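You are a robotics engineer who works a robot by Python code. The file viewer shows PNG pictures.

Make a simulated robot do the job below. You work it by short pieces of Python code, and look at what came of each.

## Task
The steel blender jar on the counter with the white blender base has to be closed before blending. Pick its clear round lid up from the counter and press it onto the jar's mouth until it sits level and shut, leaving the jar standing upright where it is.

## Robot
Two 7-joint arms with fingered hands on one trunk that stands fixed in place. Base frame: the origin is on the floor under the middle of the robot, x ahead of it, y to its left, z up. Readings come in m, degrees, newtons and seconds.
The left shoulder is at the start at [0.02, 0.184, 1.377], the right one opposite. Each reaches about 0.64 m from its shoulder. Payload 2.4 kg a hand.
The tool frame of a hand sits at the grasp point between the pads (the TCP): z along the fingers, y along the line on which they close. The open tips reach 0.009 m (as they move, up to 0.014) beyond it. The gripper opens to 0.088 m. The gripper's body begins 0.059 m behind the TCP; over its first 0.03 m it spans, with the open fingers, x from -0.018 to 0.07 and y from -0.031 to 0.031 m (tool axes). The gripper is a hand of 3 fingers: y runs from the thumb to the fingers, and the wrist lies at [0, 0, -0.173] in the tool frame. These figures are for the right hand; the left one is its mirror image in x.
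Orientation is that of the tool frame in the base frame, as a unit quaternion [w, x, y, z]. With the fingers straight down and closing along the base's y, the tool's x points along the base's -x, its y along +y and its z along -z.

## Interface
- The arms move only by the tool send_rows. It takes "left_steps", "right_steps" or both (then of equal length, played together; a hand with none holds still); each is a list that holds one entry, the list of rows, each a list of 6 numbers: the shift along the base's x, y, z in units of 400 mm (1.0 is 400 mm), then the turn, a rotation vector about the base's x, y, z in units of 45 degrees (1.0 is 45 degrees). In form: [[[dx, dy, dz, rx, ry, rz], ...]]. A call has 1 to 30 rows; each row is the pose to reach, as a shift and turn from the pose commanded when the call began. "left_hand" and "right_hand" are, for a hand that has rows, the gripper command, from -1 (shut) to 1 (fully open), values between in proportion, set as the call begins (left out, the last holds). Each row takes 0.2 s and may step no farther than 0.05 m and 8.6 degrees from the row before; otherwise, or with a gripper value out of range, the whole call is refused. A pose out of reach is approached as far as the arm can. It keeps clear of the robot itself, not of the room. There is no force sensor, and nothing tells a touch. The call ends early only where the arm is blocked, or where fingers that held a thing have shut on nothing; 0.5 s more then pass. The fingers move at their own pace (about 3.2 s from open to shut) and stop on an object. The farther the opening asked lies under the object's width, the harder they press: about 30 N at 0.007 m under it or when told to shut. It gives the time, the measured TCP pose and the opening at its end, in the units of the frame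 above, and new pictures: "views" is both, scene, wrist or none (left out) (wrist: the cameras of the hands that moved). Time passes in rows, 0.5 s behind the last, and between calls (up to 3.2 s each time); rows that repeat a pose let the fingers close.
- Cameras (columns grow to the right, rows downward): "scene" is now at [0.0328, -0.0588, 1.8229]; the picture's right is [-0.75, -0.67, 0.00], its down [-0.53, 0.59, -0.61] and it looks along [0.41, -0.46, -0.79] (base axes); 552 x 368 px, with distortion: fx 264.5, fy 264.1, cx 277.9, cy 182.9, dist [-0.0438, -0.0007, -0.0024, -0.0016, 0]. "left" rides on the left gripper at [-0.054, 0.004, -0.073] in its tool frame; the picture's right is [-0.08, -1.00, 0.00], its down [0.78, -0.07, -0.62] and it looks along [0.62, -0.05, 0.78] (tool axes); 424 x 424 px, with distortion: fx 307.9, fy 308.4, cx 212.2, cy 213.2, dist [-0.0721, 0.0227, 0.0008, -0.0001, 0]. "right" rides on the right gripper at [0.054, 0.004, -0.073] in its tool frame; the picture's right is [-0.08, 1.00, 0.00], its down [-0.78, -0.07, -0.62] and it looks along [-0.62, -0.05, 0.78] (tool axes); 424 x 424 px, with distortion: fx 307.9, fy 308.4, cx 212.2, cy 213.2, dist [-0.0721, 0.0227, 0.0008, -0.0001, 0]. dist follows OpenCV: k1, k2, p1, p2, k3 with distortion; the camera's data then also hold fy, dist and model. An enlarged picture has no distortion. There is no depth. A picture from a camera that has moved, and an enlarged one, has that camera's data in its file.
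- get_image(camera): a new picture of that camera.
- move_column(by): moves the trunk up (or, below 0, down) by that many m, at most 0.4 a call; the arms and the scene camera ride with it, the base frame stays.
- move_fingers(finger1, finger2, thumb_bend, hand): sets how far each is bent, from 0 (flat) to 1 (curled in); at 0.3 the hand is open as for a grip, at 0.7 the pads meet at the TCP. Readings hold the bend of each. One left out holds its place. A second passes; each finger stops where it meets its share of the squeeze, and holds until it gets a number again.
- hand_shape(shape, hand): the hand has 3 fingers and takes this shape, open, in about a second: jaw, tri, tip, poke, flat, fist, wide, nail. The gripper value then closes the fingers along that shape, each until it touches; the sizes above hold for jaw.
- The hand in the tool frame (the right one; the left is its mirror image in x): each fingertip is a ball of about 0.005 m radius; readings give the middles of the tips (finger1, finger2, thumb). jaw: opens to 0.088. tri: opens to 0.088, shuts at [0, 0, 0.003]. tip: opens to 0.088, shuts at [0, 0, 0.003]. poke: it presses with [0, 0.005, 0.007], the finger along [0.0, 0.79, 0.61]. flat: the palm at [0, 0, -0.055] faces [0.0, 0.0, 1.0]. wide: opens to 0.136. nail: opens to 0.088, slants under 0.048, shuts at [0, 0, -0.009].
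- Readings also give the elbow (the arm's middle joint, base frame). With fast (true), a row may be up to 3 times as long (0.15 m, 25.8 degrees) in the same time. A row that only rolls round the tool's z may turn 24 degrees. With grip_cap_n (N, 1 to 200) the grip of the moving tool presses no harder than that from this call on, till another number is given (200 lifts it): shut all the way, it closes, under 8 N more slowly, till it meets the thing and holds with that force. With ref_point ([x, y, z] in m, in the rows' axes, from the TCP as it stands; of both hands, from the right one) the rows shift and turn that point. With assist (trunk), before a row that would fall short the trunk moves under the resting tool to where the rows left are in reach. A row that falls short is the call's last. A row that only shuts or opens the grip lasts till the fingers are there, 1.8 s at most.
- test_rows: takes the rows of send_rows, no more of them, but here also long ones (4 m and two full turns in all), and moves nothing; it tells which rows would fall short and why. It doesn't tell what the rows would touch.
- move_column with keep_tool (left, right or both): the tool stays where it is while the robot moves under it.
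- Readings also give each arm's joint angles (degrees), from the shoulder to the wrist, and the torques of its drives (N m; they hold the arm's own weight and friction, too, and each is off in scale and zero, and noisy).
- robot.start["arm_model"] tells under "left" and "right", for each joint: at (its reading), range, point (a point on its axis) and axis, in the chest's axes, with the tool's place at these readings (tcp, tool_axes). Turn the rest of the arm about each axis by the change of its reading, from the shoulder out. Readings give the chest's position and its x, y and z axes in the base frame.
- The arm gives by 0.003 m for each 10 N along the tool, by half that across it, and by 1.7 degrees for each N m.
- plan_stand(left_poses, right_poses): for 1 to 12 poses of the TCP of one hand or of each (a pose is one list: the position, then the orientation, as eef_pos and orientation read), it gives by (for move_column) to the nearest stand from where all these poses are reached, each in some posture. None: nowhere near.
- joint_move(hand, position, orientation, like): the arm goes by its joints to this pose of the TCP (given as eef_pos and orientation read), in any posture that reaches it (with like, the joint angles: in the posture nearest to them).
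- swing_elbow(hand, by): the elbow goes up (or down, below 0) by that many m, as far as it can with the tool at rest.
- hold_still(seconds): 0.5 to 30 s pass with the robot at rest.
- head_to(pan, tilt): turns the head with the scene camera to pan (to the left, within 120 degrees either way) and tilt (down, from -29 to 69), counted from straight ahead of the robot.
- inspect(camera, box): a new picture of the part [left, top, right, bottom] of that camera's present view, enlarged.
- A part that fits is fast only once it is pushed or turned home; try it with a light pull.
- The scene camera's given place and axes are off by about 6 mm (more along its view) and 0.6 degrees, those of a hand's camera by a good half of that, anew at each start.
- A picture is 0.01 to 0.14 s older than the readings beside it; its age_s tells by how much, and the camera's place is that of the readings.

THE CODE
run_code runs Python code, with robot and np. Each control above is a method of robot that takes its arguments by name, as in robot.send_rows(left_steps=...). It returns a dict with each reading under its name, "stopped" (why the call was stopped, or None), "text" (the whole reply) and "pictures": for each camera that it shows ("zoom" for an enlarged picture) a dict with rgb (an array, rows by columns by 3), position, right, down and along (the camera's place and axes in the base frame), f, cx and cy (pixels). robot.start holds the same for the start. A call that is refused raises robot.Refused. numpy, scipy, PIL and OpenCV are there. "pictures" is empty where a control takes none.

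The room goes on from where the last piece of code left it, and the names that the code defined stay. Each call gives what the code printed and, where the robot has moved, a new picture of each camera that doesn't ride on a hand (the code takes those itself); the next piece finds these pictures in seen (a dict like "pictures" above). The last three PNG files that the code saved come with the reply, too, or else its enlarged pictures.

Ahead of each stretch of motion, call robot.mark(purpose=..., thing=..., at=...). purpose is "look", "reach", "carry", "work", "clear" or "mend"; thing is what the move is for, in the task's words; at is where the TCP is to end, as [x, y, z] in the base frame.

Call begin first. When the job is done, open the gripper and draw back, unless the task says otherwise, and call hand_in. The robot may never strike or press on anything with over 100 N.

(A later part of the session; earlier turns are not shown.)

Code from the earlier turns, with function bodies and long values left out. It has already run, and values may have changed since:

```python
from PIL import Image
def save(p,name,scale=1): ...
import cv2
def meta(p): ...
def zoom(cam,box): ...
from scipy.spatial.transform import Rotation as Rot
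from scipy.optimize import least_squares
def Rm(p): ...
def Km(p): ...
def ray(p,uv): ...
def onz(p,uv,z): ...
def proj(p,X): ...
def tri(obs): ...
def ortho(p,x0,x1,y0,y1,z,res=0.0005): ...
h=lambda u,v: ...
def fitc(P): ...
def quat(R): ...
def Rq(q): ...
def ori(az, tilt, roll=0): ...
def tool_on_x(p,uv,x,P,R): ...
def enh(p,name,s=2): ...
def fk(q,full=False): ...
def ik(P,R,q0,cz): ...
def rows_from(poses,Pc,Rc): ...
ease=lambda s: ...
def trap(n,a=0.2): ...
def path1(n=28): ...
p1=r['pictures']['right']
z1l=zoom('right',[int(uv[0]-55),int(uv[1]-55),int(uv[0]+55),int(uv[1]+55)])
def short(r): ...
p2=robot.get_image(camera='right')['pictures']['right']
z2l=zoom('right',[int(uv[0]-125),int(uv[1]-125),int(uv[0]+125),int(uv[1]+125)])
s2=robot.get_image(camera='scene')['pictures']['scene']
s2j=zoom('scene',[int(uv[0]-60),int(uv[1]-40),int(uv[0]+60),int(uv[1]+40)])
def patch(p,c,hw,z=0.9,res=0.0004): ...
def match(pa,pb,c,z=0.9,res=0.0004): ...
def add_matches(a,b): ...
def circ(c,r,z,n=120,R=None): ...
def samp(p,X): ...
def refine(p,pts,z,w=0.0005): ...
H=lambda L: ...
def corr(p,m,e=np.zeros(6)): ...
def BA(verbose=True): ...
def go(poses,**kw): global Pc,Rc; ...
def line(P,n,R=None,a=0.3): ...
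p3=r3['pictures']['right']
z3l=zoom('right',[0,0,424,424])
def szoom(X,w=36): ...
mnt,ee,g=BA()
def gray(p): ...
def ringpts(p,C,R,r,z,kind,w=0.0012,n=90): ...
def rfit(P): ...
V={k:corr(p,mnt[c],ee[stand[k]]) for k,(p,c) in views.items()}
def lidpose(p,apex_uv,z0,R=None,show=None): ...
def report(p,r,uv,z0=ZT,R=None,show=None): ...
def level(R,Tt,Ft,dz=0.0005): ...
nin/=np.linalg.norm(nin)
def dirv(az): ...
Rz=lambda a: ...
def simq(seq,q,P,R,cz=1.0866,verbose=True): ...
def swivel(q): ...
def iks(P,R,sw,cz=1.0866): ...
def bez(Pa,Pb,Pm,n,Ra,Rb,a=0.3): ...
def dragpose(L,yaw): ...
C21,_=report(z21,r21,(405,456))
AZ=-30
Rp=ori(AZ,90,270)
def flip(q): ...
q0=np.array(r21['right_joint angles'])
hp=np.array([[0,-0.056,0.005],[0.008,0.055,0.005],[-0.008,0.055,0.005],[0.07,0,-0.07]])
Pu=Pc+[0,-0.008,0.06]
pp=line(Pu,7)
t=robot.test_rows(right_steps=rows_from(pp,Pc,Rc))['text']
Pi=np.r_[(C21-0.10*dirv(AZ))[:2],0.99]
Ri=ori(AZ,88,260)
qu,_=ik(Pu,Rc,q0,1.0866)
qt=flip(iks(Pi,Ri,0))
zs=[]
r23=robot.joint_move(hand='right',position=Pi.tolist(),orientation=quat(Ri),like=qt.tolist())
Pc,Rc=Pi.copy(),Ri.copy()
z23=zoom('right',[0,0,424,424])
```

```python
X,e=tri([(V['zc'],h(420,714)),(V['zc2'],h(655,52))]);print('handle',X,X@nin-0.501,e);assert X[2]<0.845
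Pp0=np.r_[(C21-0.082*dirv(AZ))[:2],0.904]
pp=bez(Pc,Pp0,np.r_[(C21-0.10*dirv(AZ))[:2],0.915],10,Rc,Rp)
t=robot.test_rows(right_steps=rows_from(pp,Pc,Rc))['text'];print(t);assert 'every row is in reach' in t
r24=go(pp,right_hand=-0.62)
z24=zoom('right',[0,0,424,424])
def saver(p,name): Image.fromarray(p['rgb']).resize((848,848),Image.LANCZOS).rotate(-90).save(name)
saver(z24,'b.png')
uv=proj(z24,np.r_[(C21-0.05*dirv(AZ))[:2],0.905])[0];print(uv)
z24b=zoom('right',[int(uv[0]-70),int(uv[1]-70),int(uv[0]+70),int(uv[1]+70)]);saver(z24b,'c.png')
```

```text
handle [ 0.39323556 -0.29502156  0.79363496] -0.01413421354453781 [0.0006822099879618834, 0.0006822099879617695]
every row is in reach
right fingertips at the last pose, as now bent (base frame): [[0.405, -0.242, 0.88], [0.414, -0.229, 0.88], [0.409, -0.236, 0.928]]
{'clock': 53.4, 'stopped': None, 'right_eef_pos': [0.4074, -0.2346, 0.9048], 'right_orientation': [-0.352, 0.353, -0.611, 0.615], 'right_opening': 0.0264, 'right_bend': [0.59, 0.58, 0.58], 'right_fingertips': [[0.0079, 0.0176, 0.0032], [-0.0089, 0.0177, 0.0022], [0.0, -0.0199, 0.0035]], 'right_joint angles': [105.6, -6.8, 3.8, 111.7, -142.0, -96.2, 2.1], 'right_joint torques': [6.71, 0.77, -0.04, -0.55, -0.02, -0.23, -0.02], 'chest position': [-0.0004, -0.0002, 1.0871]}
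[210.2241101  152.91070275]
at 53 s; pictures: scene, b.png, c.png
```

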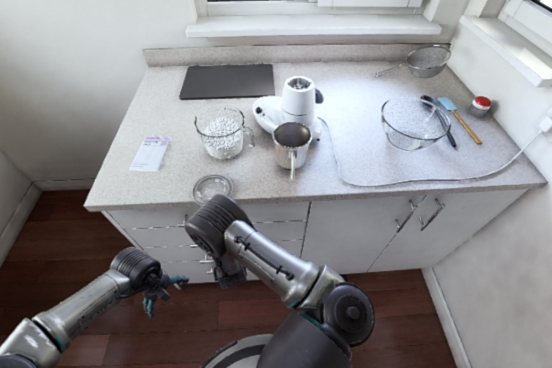

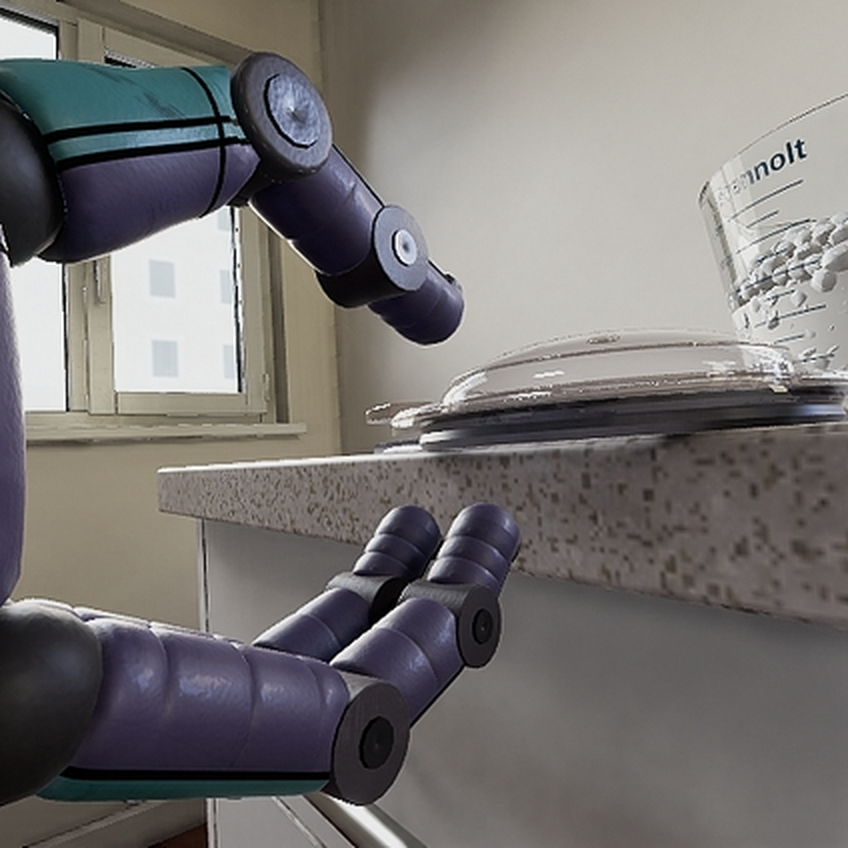

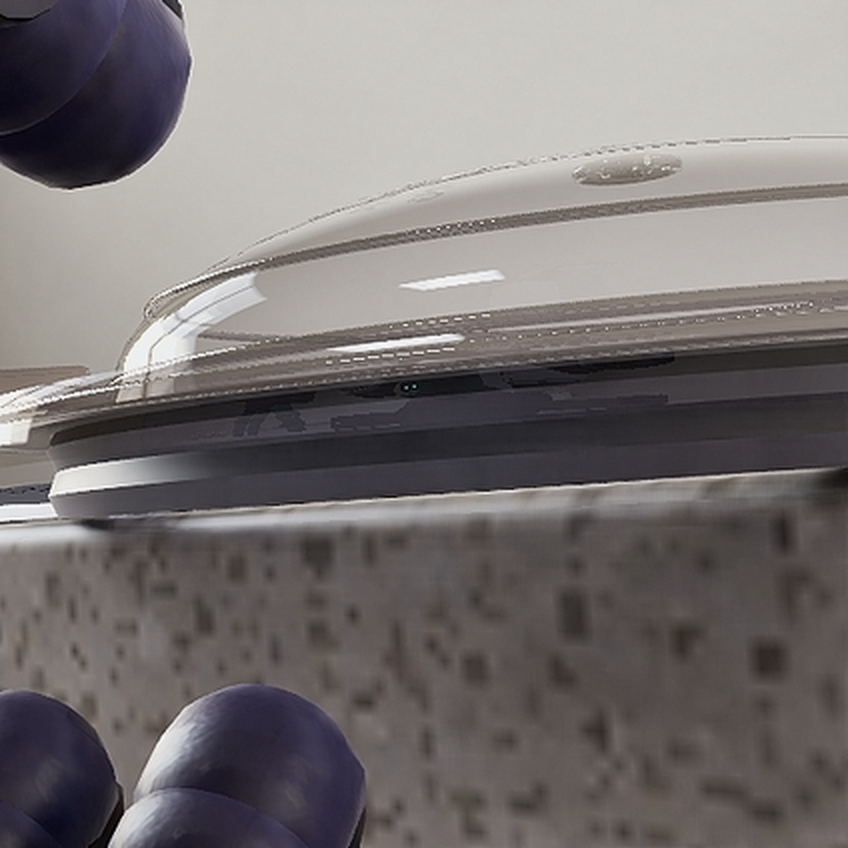

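```python
def overlay(p,name,C=None,R=np.eye(3),extra=(),tips=None,rot=True,cam=None):
    q=corr(p,cam) if cam is not None else p
    im=np.array(Image.fromarray(p['rgb']).resize((p['rgb'].shape[1]*2,p['rgb'].shape[0]*2),Image.LANCZOS))
    def dots(X,col,rad=1):
        X=np.array(X);X=X[(X-q['position'])@q['along']>0.01]
        if len(X)==0:return
        for u in proj(q,X):
            if np.abs(u).max()<5000:cv2.circle(im,(int(u[0]*2+1),int(u[1]*2+1)),rad,col,-1)
    if C is not None:
        for r_,z_ in ((0.0585,0.0085),(0.0423,0.0176),(0.054,0.0),(0.0041,0.0281)): dots(C+circ((0,0),r_,z_,60)@R.T,(255,0,0))
    for X in extra: dots(X,(0,255,0))
    if tips is not None: dots(np.array(tips['right_eef_pos'])+np.array(tips['right_fingertips'])@Rq(tips['right_orientation']).T,(255,255,0),3)
    im=Image.fromarray(im);(im.rotate(-90) if rot else im).save(name)
CL=np.r_[C21[:2],0.899]
overlay(z24b,'a.png',CL,tips=r24)
Pp1=np.r_[(C21-0.0545*dirv(AZ))[:2],0.904]
r25=go(line(Pp1,5))
z25=zoom('right',[0,0,424,424]);overlay(z25,'b.png',CL,tips=r25)
z25b=zoom('right',[142,130,282,270]);saver(z25b,'c.png')
```

```text
{'clock': 54.7, 'stopped': None, 'right_eef_pos': [0.4294, -0.2477, 0.9039], 'right_orientation': [-0.352, 0.353, -0.611, 0.615], 'right_opening': 0.0264, 'right_bend': [0.59, 0.58, 0.58], 'right_fingertips': [[0.0079, 0.0176, 0.0032], [-0.0089, 0.0177, 0.0022], [0.0, -0.0199, 0.0035]], 'right_joint angles': [105.4, -5.3, 0.9, 106.1, -144.5, -90.5, 0.6], 'right_joint torques': [7.43, 0.63, -0.07, -0.54, -0.03, -0.26, 0.01], 'chest position': [-0.0004, -0.0003, 1.0871]}
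at 55 s; pictures: scene, a.png, b.png, c.png
```

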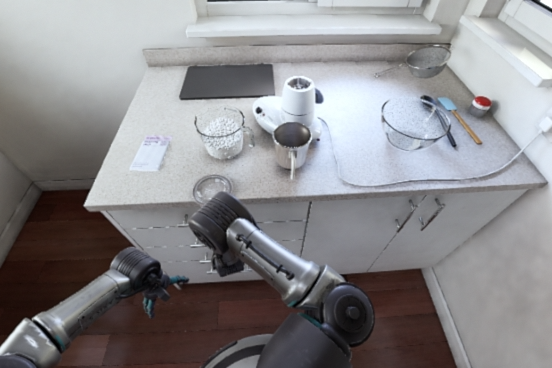

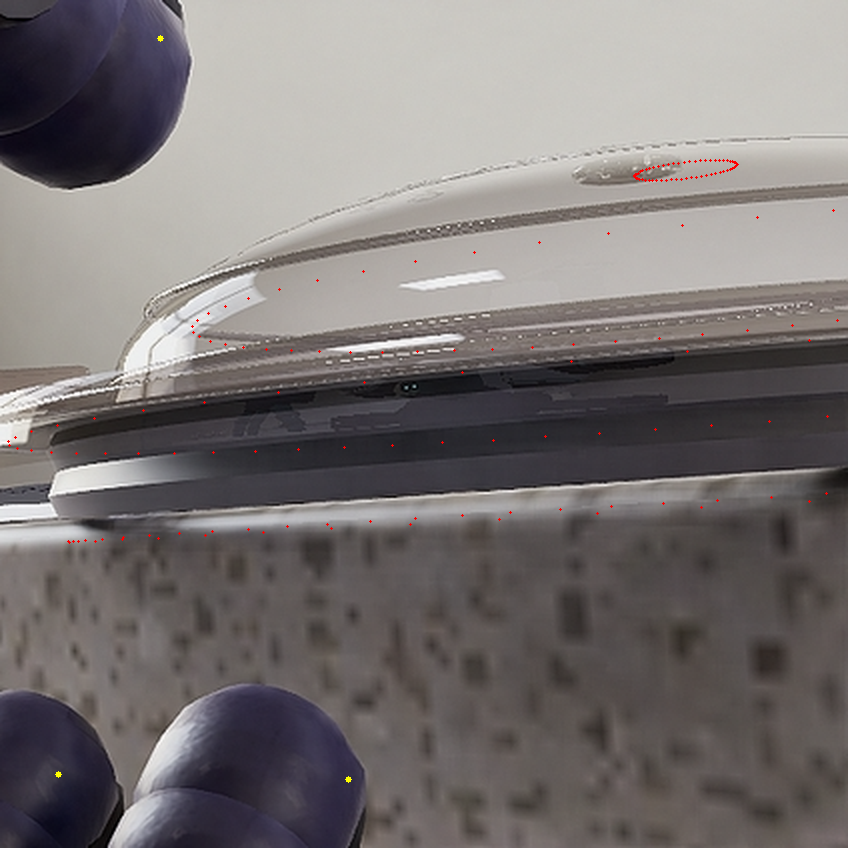

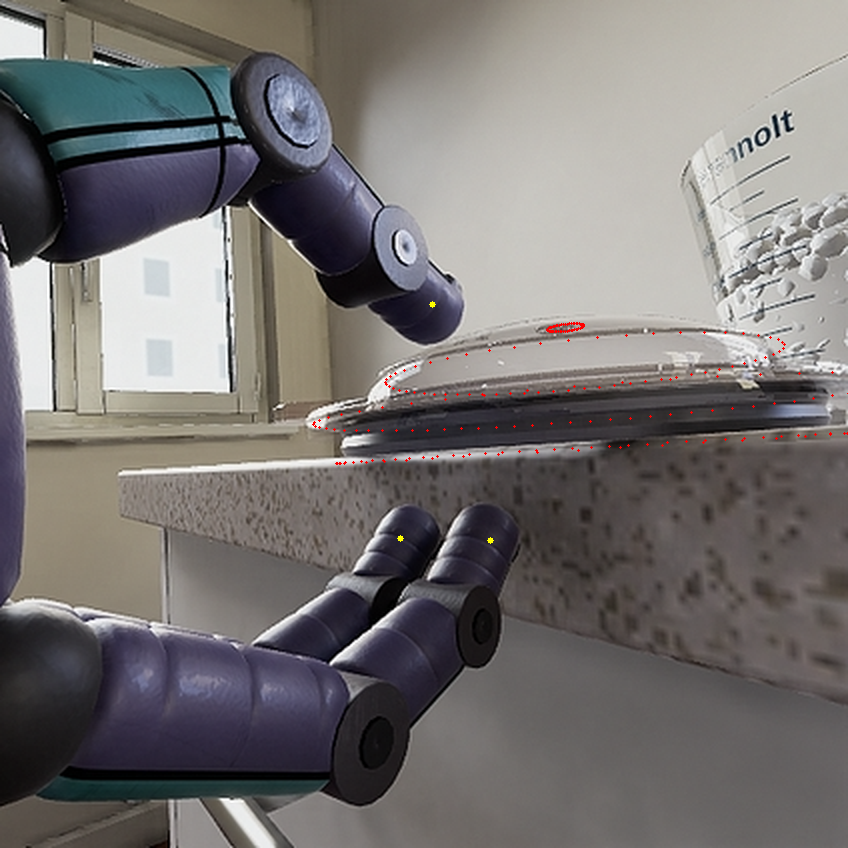

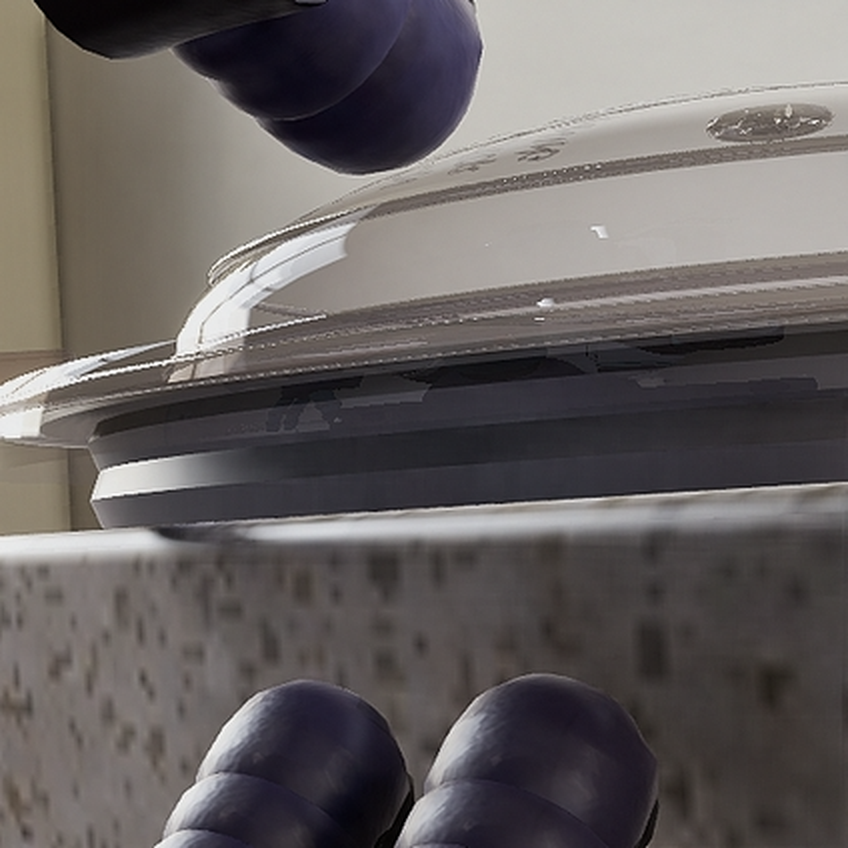

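```python
T=Pc+[0,0,0.001]+0.0008*dirv(AZ)
r26=go(line(T,2)+[(T,Rc)]*3,right_hand=-1,grip_cap_n=22)
z26=zoom('right',[0,0,424,424]);overlay(z26,'b.png',CL+[0,0,0.001],tips=r26)
z26b=zoom('right',[142,130,282,270]);saver(z26b,'c.png')
```

```text
{'clock': 57.1, 'stopped': None, 'right_eef_pos': [0.4313, -0.2485, 0.9051], 'right_orientation': [-0.352, 0.353, -0.611, 0.615], 'right_opening': 0.0041, 'right_bend': [0.68, 0.68, 0.68], 'right_fingertips': [[0.0083, 0.0066, 0.0039], [-0.008, 0.0057, 0.0044], [-0.0004, -0.003, -0.0012]], 'right_joint angles': [105.6, -5.3, 0.9, 106.1, -144.5, -90.3, 0.5], 'right_joint torques': [7.13, 0.38, -0.12, -0.86, -0.02, -0.37, 0.01], 'chest position': [-0.0003, -0.0003, 1.0871]}
at 57 s; pictures: scene, b.png, c.png
```

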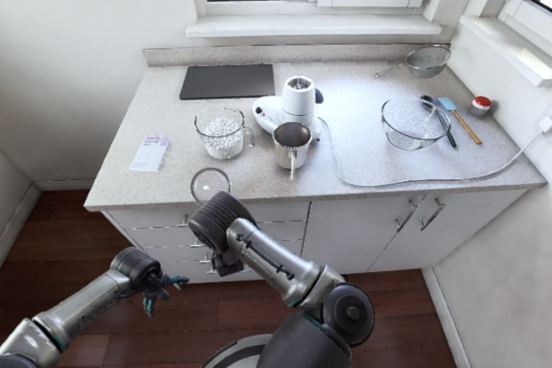

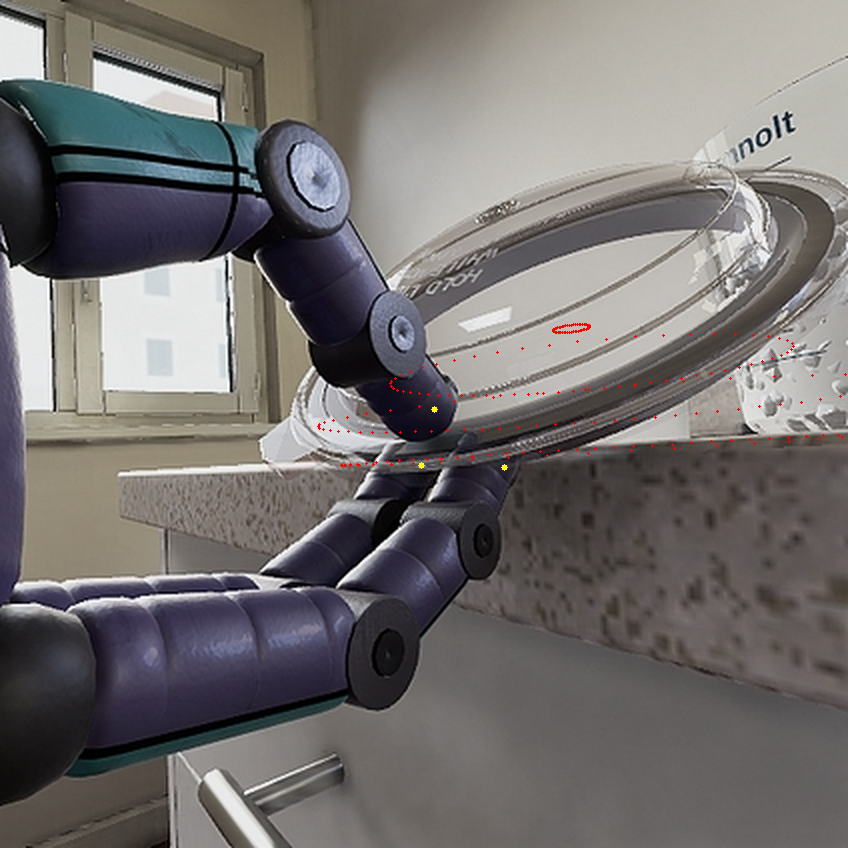

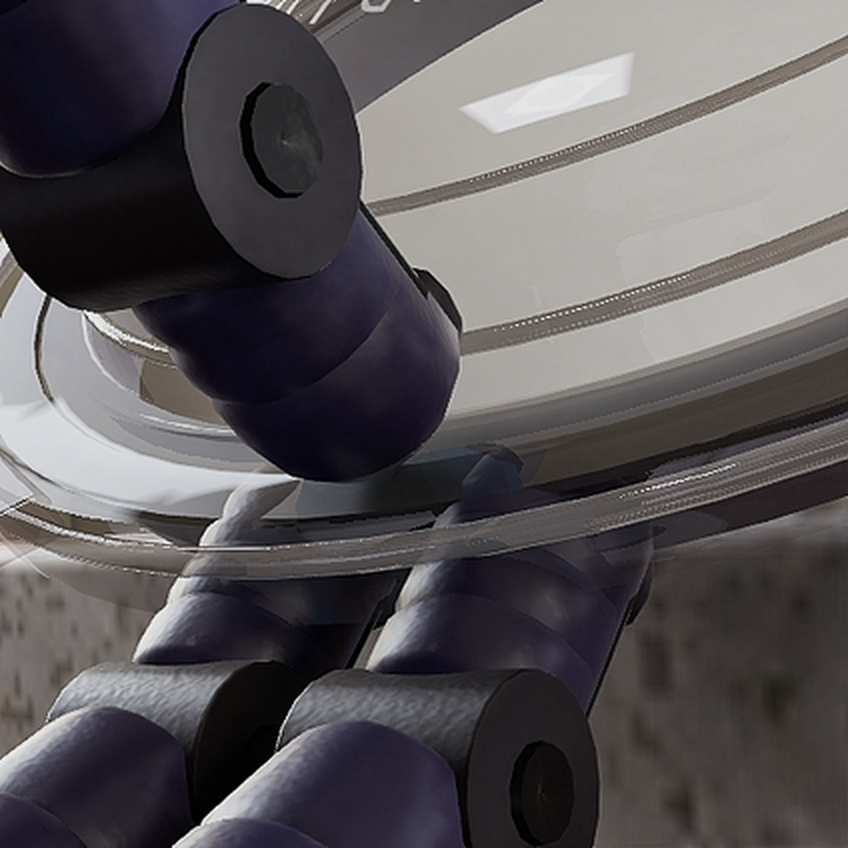

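```python
hr=lambda x,y:h(y,847-x)
RG={'outer':(0.0582,0.0087),'base':(0.0458,0.0112),'top':(0.0421,0.0178),'apex':(0,0.0281)}
def fitlid(obs,C,R):
    def f(x):
        Rn=Rot.from_rotvec([x[3],x[4],0]).as_matrix();res=[]
        for p,k,uv in obs:
            r_,z_=RG[k];uv=np.array(uv).reshape(-1,2)
            if r_==0: res.append(2*(proj(p,x[:3]+Rn@[0,0,z_])-uv).ravel());continue
            c=proj(p,x[:3]+circ((0,0),r_,z_,720)@Rn.T);i=np.argmin(np.linalg.norm(uv[:,None]-c,axis=2),1)
            t=c[(i+1)%720]-c[i-1];t/=np.linalg.norm(t,axis=1)[:,None];d=uv-c[i];res.append(d[:,0]*t[:,1]-d[:,1]*t[:,0])
        return np.concatenate(res)
    s=least_squares(f,np.r_[C,Rot.from_matrix(R).as_rotvec()[:2]],loss='soft_l1',x_scale=[1e-3]*3+[.02]*2)
    return s.x[:3],Rot.from_rotvec([s.x[3],s.x[4],0]).as_matrix(),s.fun
obs=[(z26,'apex',hr(497,212)),
(z26,'top',[hr(*q) for q in [(430,352),(520,315),(600,281),(680,238),(728,195),(715,167),(650,168),(560,188)]]),
(z26,'base',[hr(*q) for q in [(460,398),(560,368),(660,325),(740,277),(777,235)]]),
(z26b,'top',[hr(*q) for q in [(380,206),(600,143),(840,52)]]),
(z26b,'base',[hr(*q) for q in [(470,341),(650,296),(840,226),(100,328)]]),
(z26b,'outer',[hr(*q) for q in [(20,520),(150,556),(300,560),(500,530),(700,480),(840,432)]]),
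(z26,'outer',[hr(*q) for q in [(620,425),(720,381),(810,320)]])]
Rini=Rot.from_rotvec(np.radians(28)*np.cross(dirv(AZ),[0,0,1])).as_matrix()
C26,R26,res=fitlid(obs,CL+[0,0,0.022],Rini);print(C26,np.degrees(Rot.from_matrix(R26).as_rotvec()),res.round(1))
P26=np.array(r26['right_eef_pos']);RT26=Rq(r26['right_orientation'])
print('cam in tool',RT26.T@(z26['position']-P26))
Ct=RT26.T@(C26-P26);nt=RT26.T@R26[:,2];print('in tool',Ct,nt)
L=(P26+np.array(r26['right_fingertips'])@RT26.T-C26)@R26;print([(np.hypot(*l[:2]).round(4),l[2].round(4)) for l in L])
overlay(z26,'a.png',C26,R26,tips=r26)
z27=zoom('right',[0,0,424,424]);saver(z27,'b.png')
s27=szoom(C26,36);overlay(s27,'c.png',C26+[0,0,0.0025],R26,rot=False,cam=mnt['s'])
```

```text
[ 0.47039595 -0.26821724  0.92727579] [-17.91594607 -31.60521523   0.        ] [-7.4 -0.8  1.5  6.5  6.4  5.1  5.5  3.4  0.7 -2.2  0.4  0.9 -0.2 -2.4
 -2.5 -0.7  0.3 -1.   1.3  1.   2.7  1.   1.9 -1.7 -3.5 -1.7 -0.3  2.
 -6.  -6.6 -4.9]
cam in tool [ 0.0537304   0.00390809 -0.07367917]
in tool [-0.00253456 -0.02200251  0.04380062] [ 0.0099978  -0.80806432 -0.58900942]
[(np.float64(0.0503), np.float64(0.0005)), (np.float64(0.0485), np.float64(0.0008)), (np.float64(0.0476), np.float64(0.0112))]
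at 57 s; pictures: a.png, b.png, c.png
```

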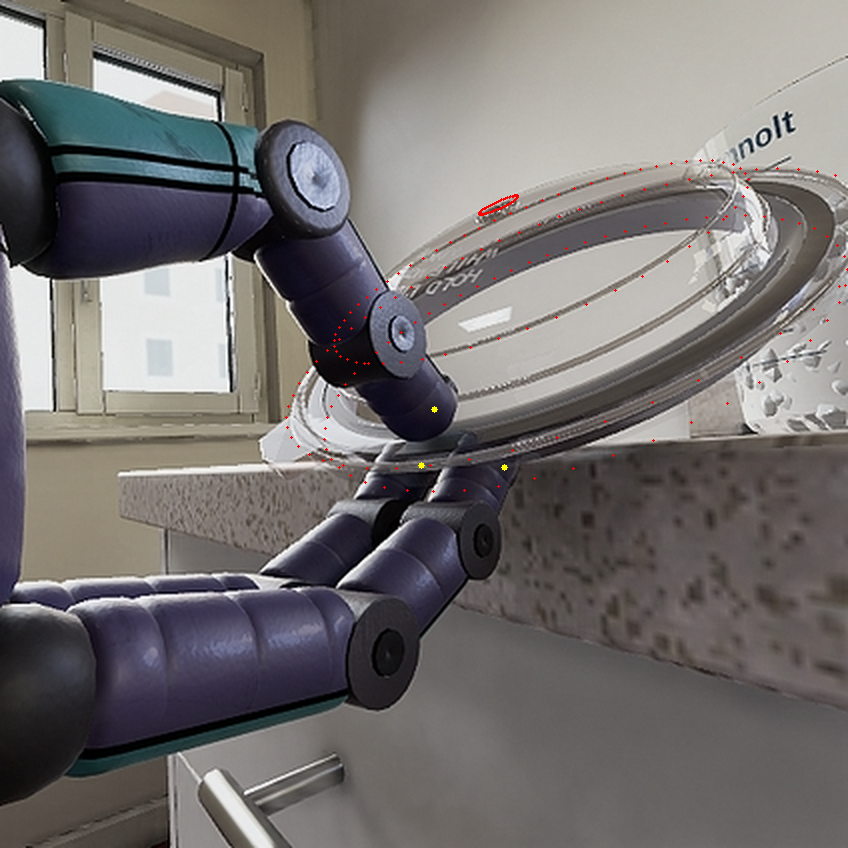

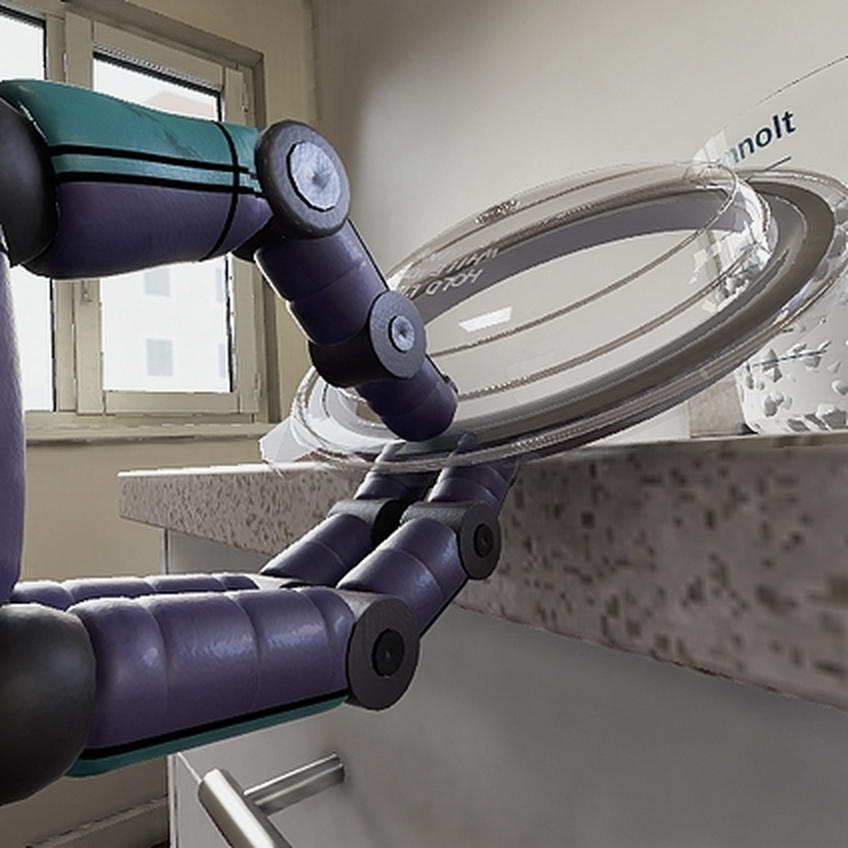

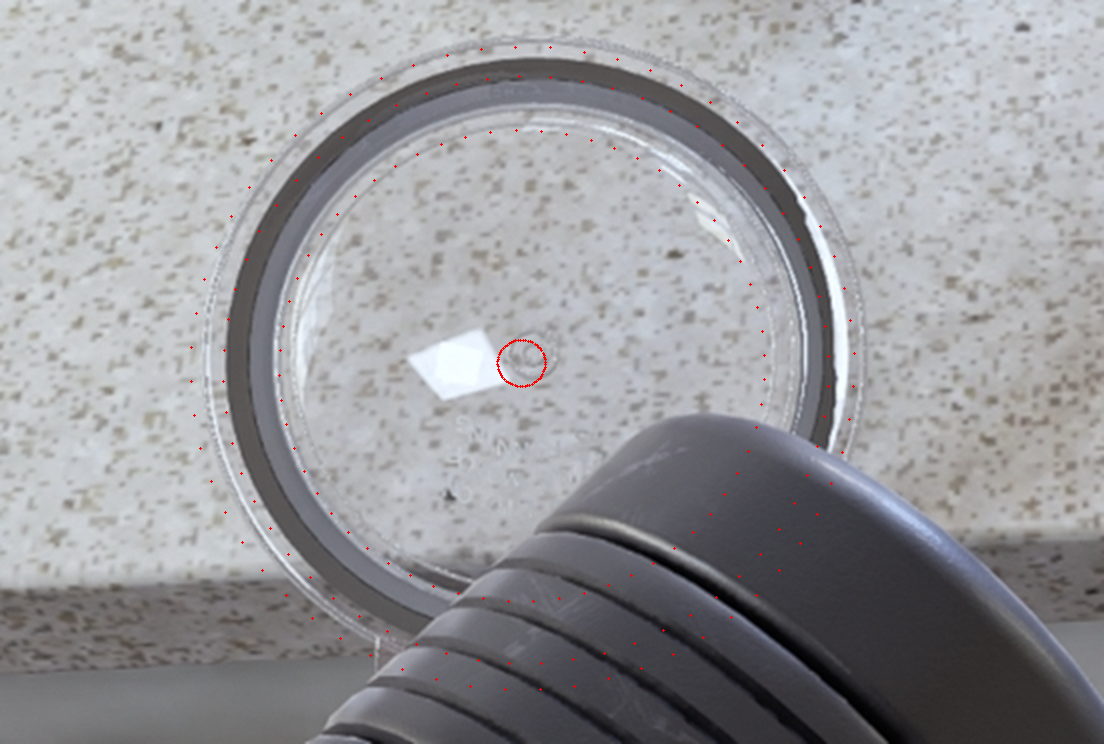

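```python
s27c=corr(s27,mnt['s']);s27c['position']=s27c['position']-[0,0,0.0025]
obsA=obs+[(z26,'outer',[hr(*q) for q in [(293,420),(302,385),(790,170),(835,178)]]),
 (s27c,'outer',H([(207,360),(300,137),(535,41),(765,135),(860,350),(848,445),(300,590)])),(s27c,'apex',h(531,358))]
obsB=[(z25b,'apex',hr(770,122)),(z25b,'top',[hr(*q) for q in [(212,277),(300,235),(400,207),(600,173),(840,146)]]),
 (z25b,'base',[hr(*q) for q in [(175,352),(400,310),(600,283),(840,259)]]),
 (z25b,'outer',[hr(*q) for q in [(100,385),(200,367),(400,340),(600,320),(840,299)]]),
 (z25,'top',[hr(*q) for q in [(700,338),(775,342)]]),(z25,'outer',[hr(309,422)])]
def ringres(obs,C,Rn,RGx):
    res=[]
    for p,k,uv in obs:
        r_,z_=RGx[k];uv=np.array(uv).reshape(-1,2);sc_=np.linalg.norm(C-p['position'])/p['f']*1e3
        if p is s27c: sc_*=0.3
        if r_==0: res.append(sc_*(proj(p,C+Rn@[0,0,z_])-uv).ravel());continue
        c=proj(p,C+circ((0,0),r_,z_,720)@Rn.T);i=np.argmin(np.linalg.norm(uv[:,None]-c,axis=2),1)
        t=c[(i+1)%720]-c[i-1];t/=np.linalg.norm(t,axis=1)[:,None];d=uv-c[i];res.append(sc_*(d[:,0]*t[:,1]-d[:,1]*t[:,0]))
    return np.concatenate(res)
def f(x):
    RGx={'outer':(x[8],x[9]),'base':(x[10],x[11]),'top':(x[12],x[13]),'apex':(0,x[14])}
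    return np.r_[ringres(obsA,x[:3],Rot.from_rotvec([x[3],x[4],0]).as_matrix(),RGx)/0.3,ringres(obsB,x[5:8],np.eye(3),RGx)/0.3,(x[8:]-x0[8:])/np.array([.0003,.002,.0003,.002,.0003,.002,.002]),(x[7]-0.9)/0.0001]
x0=np.r_[C26,Rot.from_matrix(R26).as_rotvec()[:2],C21[:2],0.9,0.0582,0.0087,0.0458,0.0112,0.0421,0.0178,0.0281]
s=least_squares(f,x0,loss='soft_l1',x_scale=[1e-3]*3+[.02]*2+[1e-3]*10);x=s.x;print(x.round(4),s.fun.round(1))
RG={'outer':(x[8],x[9]),'base':(x[10],x[11]),'top':(x[12],x[13]),'apex':(0,x[14])}
C26=x[:3];R26=Rot.from_rotvec([x[3],x[4],0]).as_matrix()
Ct=RT26.T@(C26-P26);nt=RT26.T@R26[:,2];print('in tool',Ct,nt,np.degrees(np.arcsin(nt[2])))
L=(P26+np.array(r26['right_fingertips'])@RT26.T-C26)@R26;print([(np.hypot(*l[:2]).round(4),l[2].round(4)) for l in L])
z27b=zoom('right',[185,165,260,240]);saver(z27b,'b.png')
z27c=zoom('right',[70,0,200,130]);saver(z27c,'c.png')
```

```text
[ 0.4694 -0.2684  0.9283 -0.3118 -0.5499  0.4708 -0.2726  0.9     0.0581
  0.0069  0.046   0.0101  0.0403  0.0162  0.0255] [-1.6 -4.6 -0.3  7.9  8.   5.9  5.1  1.3 -1.4 -5.5  0.1  1.2  0.2 -2.1
 -0.7 -3.  -1.9 -2.2  0.1  0.2  1.3 -0.7  0.4 -0.2 -0.4  1.1  2.2  3.5
 -6.2 -6.6 -3.6  1.6  0.2 -0.1  1.9  1.9  0.1 -1.3 -1.5 -1.  -0.6  1.5
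 -1.1  0.7  0.4 -2.3 -0.1 -0.3  0.3 -0.1 -0.4  0.1 -0.5 -0.3 -0.2 -0.1
  0.5  0.9  0.6  0.5 -5.9  0.8 -2.5 -0.4 -0.9  0.5 -0.6 -6.  -0.8 -1.3
 -0.1]
in tool [-0.00185394 -0.02303643  0.04306786] [ 0.00988733 -0.80922163 -0.58742029] -35.974156797893905
[(np.float64(0.0501), np.float64(-0.0009)), (np.float64(0.0486), np.float64(-0.0006)), (np.float64(0.0476), np.float64(0.0098))]
at 57 s; pictures: b.png, c.png
```

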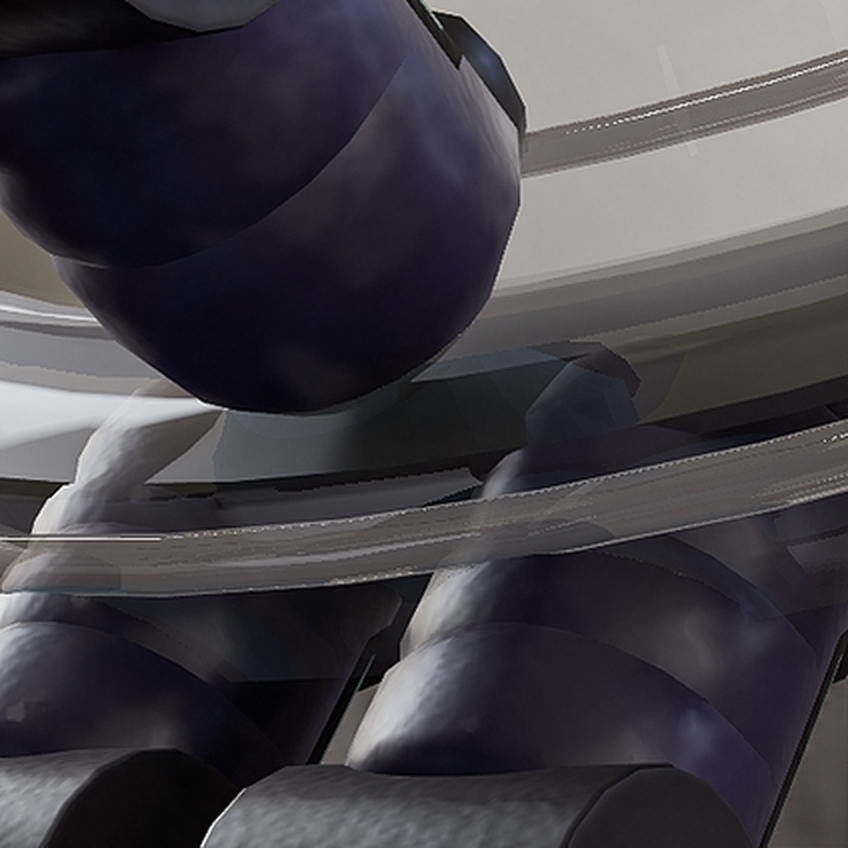

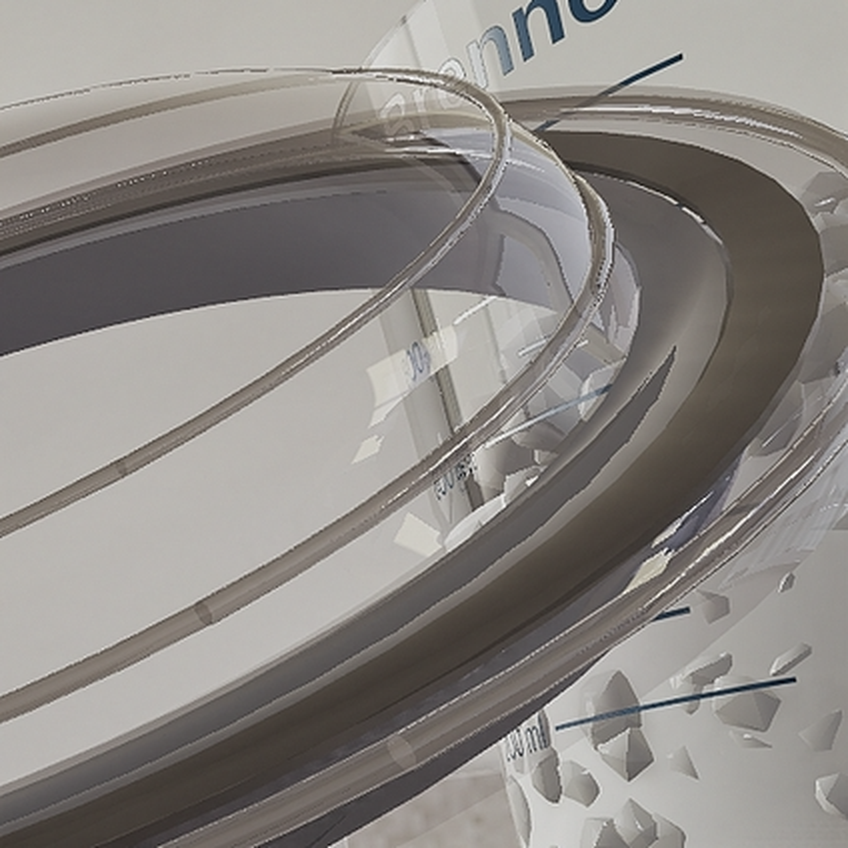

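```python
praw=robot.get_image(camera='right')['pictures']['right']
for p in (praw,z26,z26b,z27,z27b,z27c,z24,z24b): print(meta(p))
def cmpz(pz,praw):
    Hh,W=pz['rgb'].shape[:2];uu,vv=np.meshgrid(np.arange(W),np.arange(Hh))
    d=np.c_[(uu.ravel()-pz['cx'])/pz['f'],(vv.ravel()-pz['cy'])/pz['f'],np.ones(uu.size)]@Rm(pz).T
    uv=proj(praw,praw['position']+d).astype(np.float32)
    w=cv2.remap(gray(praw).astype(np.float32),uv[:,0].reshape(Hh,W),uv[:,1].reshape(Hh,W),cv2.INTER_CUBIC,borderMode=cv2.BORDER_REPLICATE)
    A=np.eye(2,3,dtype=np.float32)
    for sg in (8,3):
        cc,A=cv2.findTransformECC(cv2.GaussianBlur(gray(pz).astype(np.float32),(0,0),sg),cv2.GaussianBlur(w,(0,0),sg),A,cv2.MOTION_AFFINE)
    c=np.array([W/2,Hh/2]);print(round(cc,3),A[:,:2].round(4).ravel(),'centre shift raw px',((A@np.r_[c,1]-c)*praw['f']/pz['f']).round(2))
for p in (z26,z26b,z27,z27b,z27c): cmpz(p,praw)
cmpz(z2l,p2);cmpz(z1l,p1);cmpz(z3l,p3);cmpz(s2j,s2)
```

```text
{'position': array([ 0.3406, -0.2579,  0.9011]), 'right': array([ 0.0429,  0.0681, -0.9967]), 'down': array([-0.1435,  0.9877,  0.0613]), 'along': array([0.9887, 0.1403, 0.0523]), 'f': 307.9, 'cx': 212.2, 'cy': 213.2, 'fy': 308.4, 'dist': array([-0.0721,  0.0227,  0.0008, -0.0001,  0.    ]), 'model': 'radial', 'age_s': 0.038}
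{'position': array([ 0.3406, -0.2579,  0.9011]), 'right': array([ 0.0429,  0.0681, -0.9967]), 'down': array([-0.1435,  0.9877,  0.0613]), 'along': array([0.9887, 0.1403, 0.0523]), 'f': 291.8, 'cx': 212.1, 'cy': 213.6, 'age_s': 0.038}
{'position': array([ 0.3406, -0.2579,  0.9011]), 'right': array([ 0.0429,  0.0681, -0.9967]), 'down': array([-0.1435,  0.9877,  0.0613]), 'along': array([0.9887, 0.1403, 0.0523]), 'f': 923.7, 'cx': 212.5, 'cy': 252.1, 'age_s': 0.038}
{'position': array([ 0.3406, -0.2579,  0.9011]), 'right': array([ 0.0429,  0.0681, -0.9967]), 'down': array([-0.1435,  0.9877,  0.0613]), 'along': array([0.9887, 0.1403, 0.0523]), 'f': 291.8, 'cx': 212.1, 'cy': 213.6, 'age_s': 0.038}
{'position': array([ 0.3406, -0.2579,  0.9011]), 'right': array([ 0.0429,  0.0681, -0.9967]), 'down': array([-0.1435,  0.9877,  0.0613]), 'along': array([0.9887, 0.1403, 0.0523]), 'f': 1735.3, 'cx': 153.4, 'cy': 272.5, 'age_s': 0.038}
{'position': array([ 0.3406, -0.2579,  0.9011]), 'right': array([ 0.0429,  0.0681, -0.9967]), 'down': array([-0.1435,  0.9877,  0.0613]), 'along': array([0.9887, 0.1403, 0.0523]), 'f': 939.6, 'cx': 457.2, 'cy': 679.0, 'age_s': 0.038}
{'position': array([ 0.3175, -0.2428,  0.8997]), 'right': array([ 0.0432,  0.0678, -0.9967]), 'down': array([-0.1458,  0.9875,  0.0608]), 'along': array([0.9884, 0.1427, 0.0525]), 'f': 291.8, 'cx': 212.1, 'cy': 213.6, 'age_s': 0.032}
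{'position': array([ 0.3175, -0.2428,  0.8997]), 'right': array([ 0.0432,  0.0678, -0.9967]), 'down': array([-0.1458,  0.9875,  0.0608]), 'along': array([0.9884, 0.1427, 0.0525]), 'f': 916.6, 'cx': 218.5, 'cy': 397.2, 'age_s': 0.032}
0.999 [1.0000e+00 3.0000e-04 6.0000e-04 1.0008e+00] centre shift raw px [0.07 0.03]
0.978 [ 9.933e-01  1.000e-04 -6.600e-03  9.978e-01] centre shift raw px [-0.26 -0.03]
0.999 [1.0000e+00 3.0000e-04 6.0000e-04 1.0008e+00] centre shift raw px [0.07 0.03]
0.99 [0.9962 0.0013 0.0023 1.0005] centre shift raw px [-0.35 -0.22]
0.974 [ 1.0000e+00  5.0000e-04 -7.0000e-04  1.0007e+00] centre shift raw px [-0.4  -0.31]
0.989 [ 1.0005e+00  1.0000e-04 -3.0000e-04  1.0006e+00] centre shift raw px [-0.16 -0.16]
0.994 [ 9.993e-01 -1.000e-04 -1.200e-03  9.992e-01] centre shift raw px [-0.33 -0.28]
0.998 [ 9.9960e-01 -1.0000e-04  8.0000e-04  1.0004e+00] centre shift raw px [0.08 0.05]
0.98 [ 0.9999  0.0026 -0.0025  1.0029] centre shift raw px [-0.34 -0.31]
at 57 s; pictures: none, as the robot has not moved
```

```python
def tipsw(r): return np.array(r['right_eef_pos'])+np.array(r['right_fingertips'])@Rq(r['right_orientation']).T
print([(847-2*u[1],2*u[0]) for u in proj(z24b,tipsw(r24)).round()])
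def ridge(p,s):
    G=gray(p);return np.clip(cv2.GaussianBlur(G,(0,0),s*2.5)-cv2.GaussianBlur(G,(0,0),s),-12,12)
RG={'outer':(0.0578,0.0087),'base':(0.0458,0.0112),'top':(0.0421,0.0178)}
def draw(p,name,C,R,RGx,rot=True,extra=()):
    im=np.array(Image.fromarray(p['rgb']).resize((p['rgb'].shape[1]*2,p['rgb'].shape[0]*2),Image.LANCZOS))
    for (r_,z_),col in zip(list(RGx.values())+[(0.0041,0.0281)],[(255,0,0),(0,160,255),(255,0,255),(255,0,0),(255,0,0)]):
        for u in proj(p,C+circ((0,0),r_,z_,72)@R.T):
            if np.abs(u).max()<5000:cv2.circle(im,(int(u[0]*2+1),int(u[1]*2+1)),1,col,-1)
    for X in extra:
        for u in proj(p,X):
            if np.abs(u).max()<5000:cv2.circle(im,(int(u[0]*2+1),int(u[1]*2+1)),1,(0,255,0),-1)
    im=Image.fromarray(im);(im.rotate(-90) if rot else im).save(name)
obsC=[(z26,'apex',hr(497,212)),obs[3],obs[4],obs[5],
(z27c,'top',[hr(*q) for q in [(5,530),(125,467),(300,362),(440,240),(500,140),(440,83),(330,72)]]),
(z27c,'base',[hr(*q) for q in [(5,712),(205,612),(400,490),(530,370),(603,250),(560,155)]]),
(z27c,'outer',[hr(*q) for q in [(240,835),(402,748),(600,625),(740,510),(835,410),(820,148),(700,108),(560,103)]])]
RG['apex']=(0,0.0281)
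C26,R26,res=fitlid(obsC,C26,R26);print(C26,res.round(1))
Ct=RT26.T@(C26-P26);nt=RT26.T@R26[:,2];print('in tool',Ct,nt,np.degrees(np.arcsin(nt[2])))
L=(tipsw(r26)-C26)@R26;print([(np.hypot(*l[:2]).round(4),l[2].round(4)) for l in L])
draw(z26,'a.png',C26,R26,RG);draw(z26b,'b.png',C26,R26,RG);draw(z27c,'c.png',C26,R26,RG)
```

```text
[(np.float64(349.0), np.float64(778.0)), (np.float64(59.0), np.float64(774.0)), (np.float64(161.0), np.float64(38.0))]
[ 0.47119298 -0.26621466  0.92761183] [ -6.3   8.    0.4   1.   -1.1   2.3   1.4   2.1   8.2   4.2  -1.2  -3.7
  -2.4  -1.7  -0.   -1.    0.6   0.8   3.3   0.6   1.8   0.7   0.2   2.8
   3.3   5.1  -1.1 -10.3  -5.3  -2.2  -1.2   0.4  -0.7   0.4  -0.4   1.4]
in tool [-0.00466489 -0.02234851  0.04348361] [ 0.02611466 -0.80142232 -0.59752848] -36.693092696404
[(np.float64(0.0507), np.float64(0.0008)), (np.float64(0.0482), np.float64(0.0008)), (np.float64(0.0476), np.float64(0.0113))]
at 57 s; pictures: a.png, b.png, c.png
```

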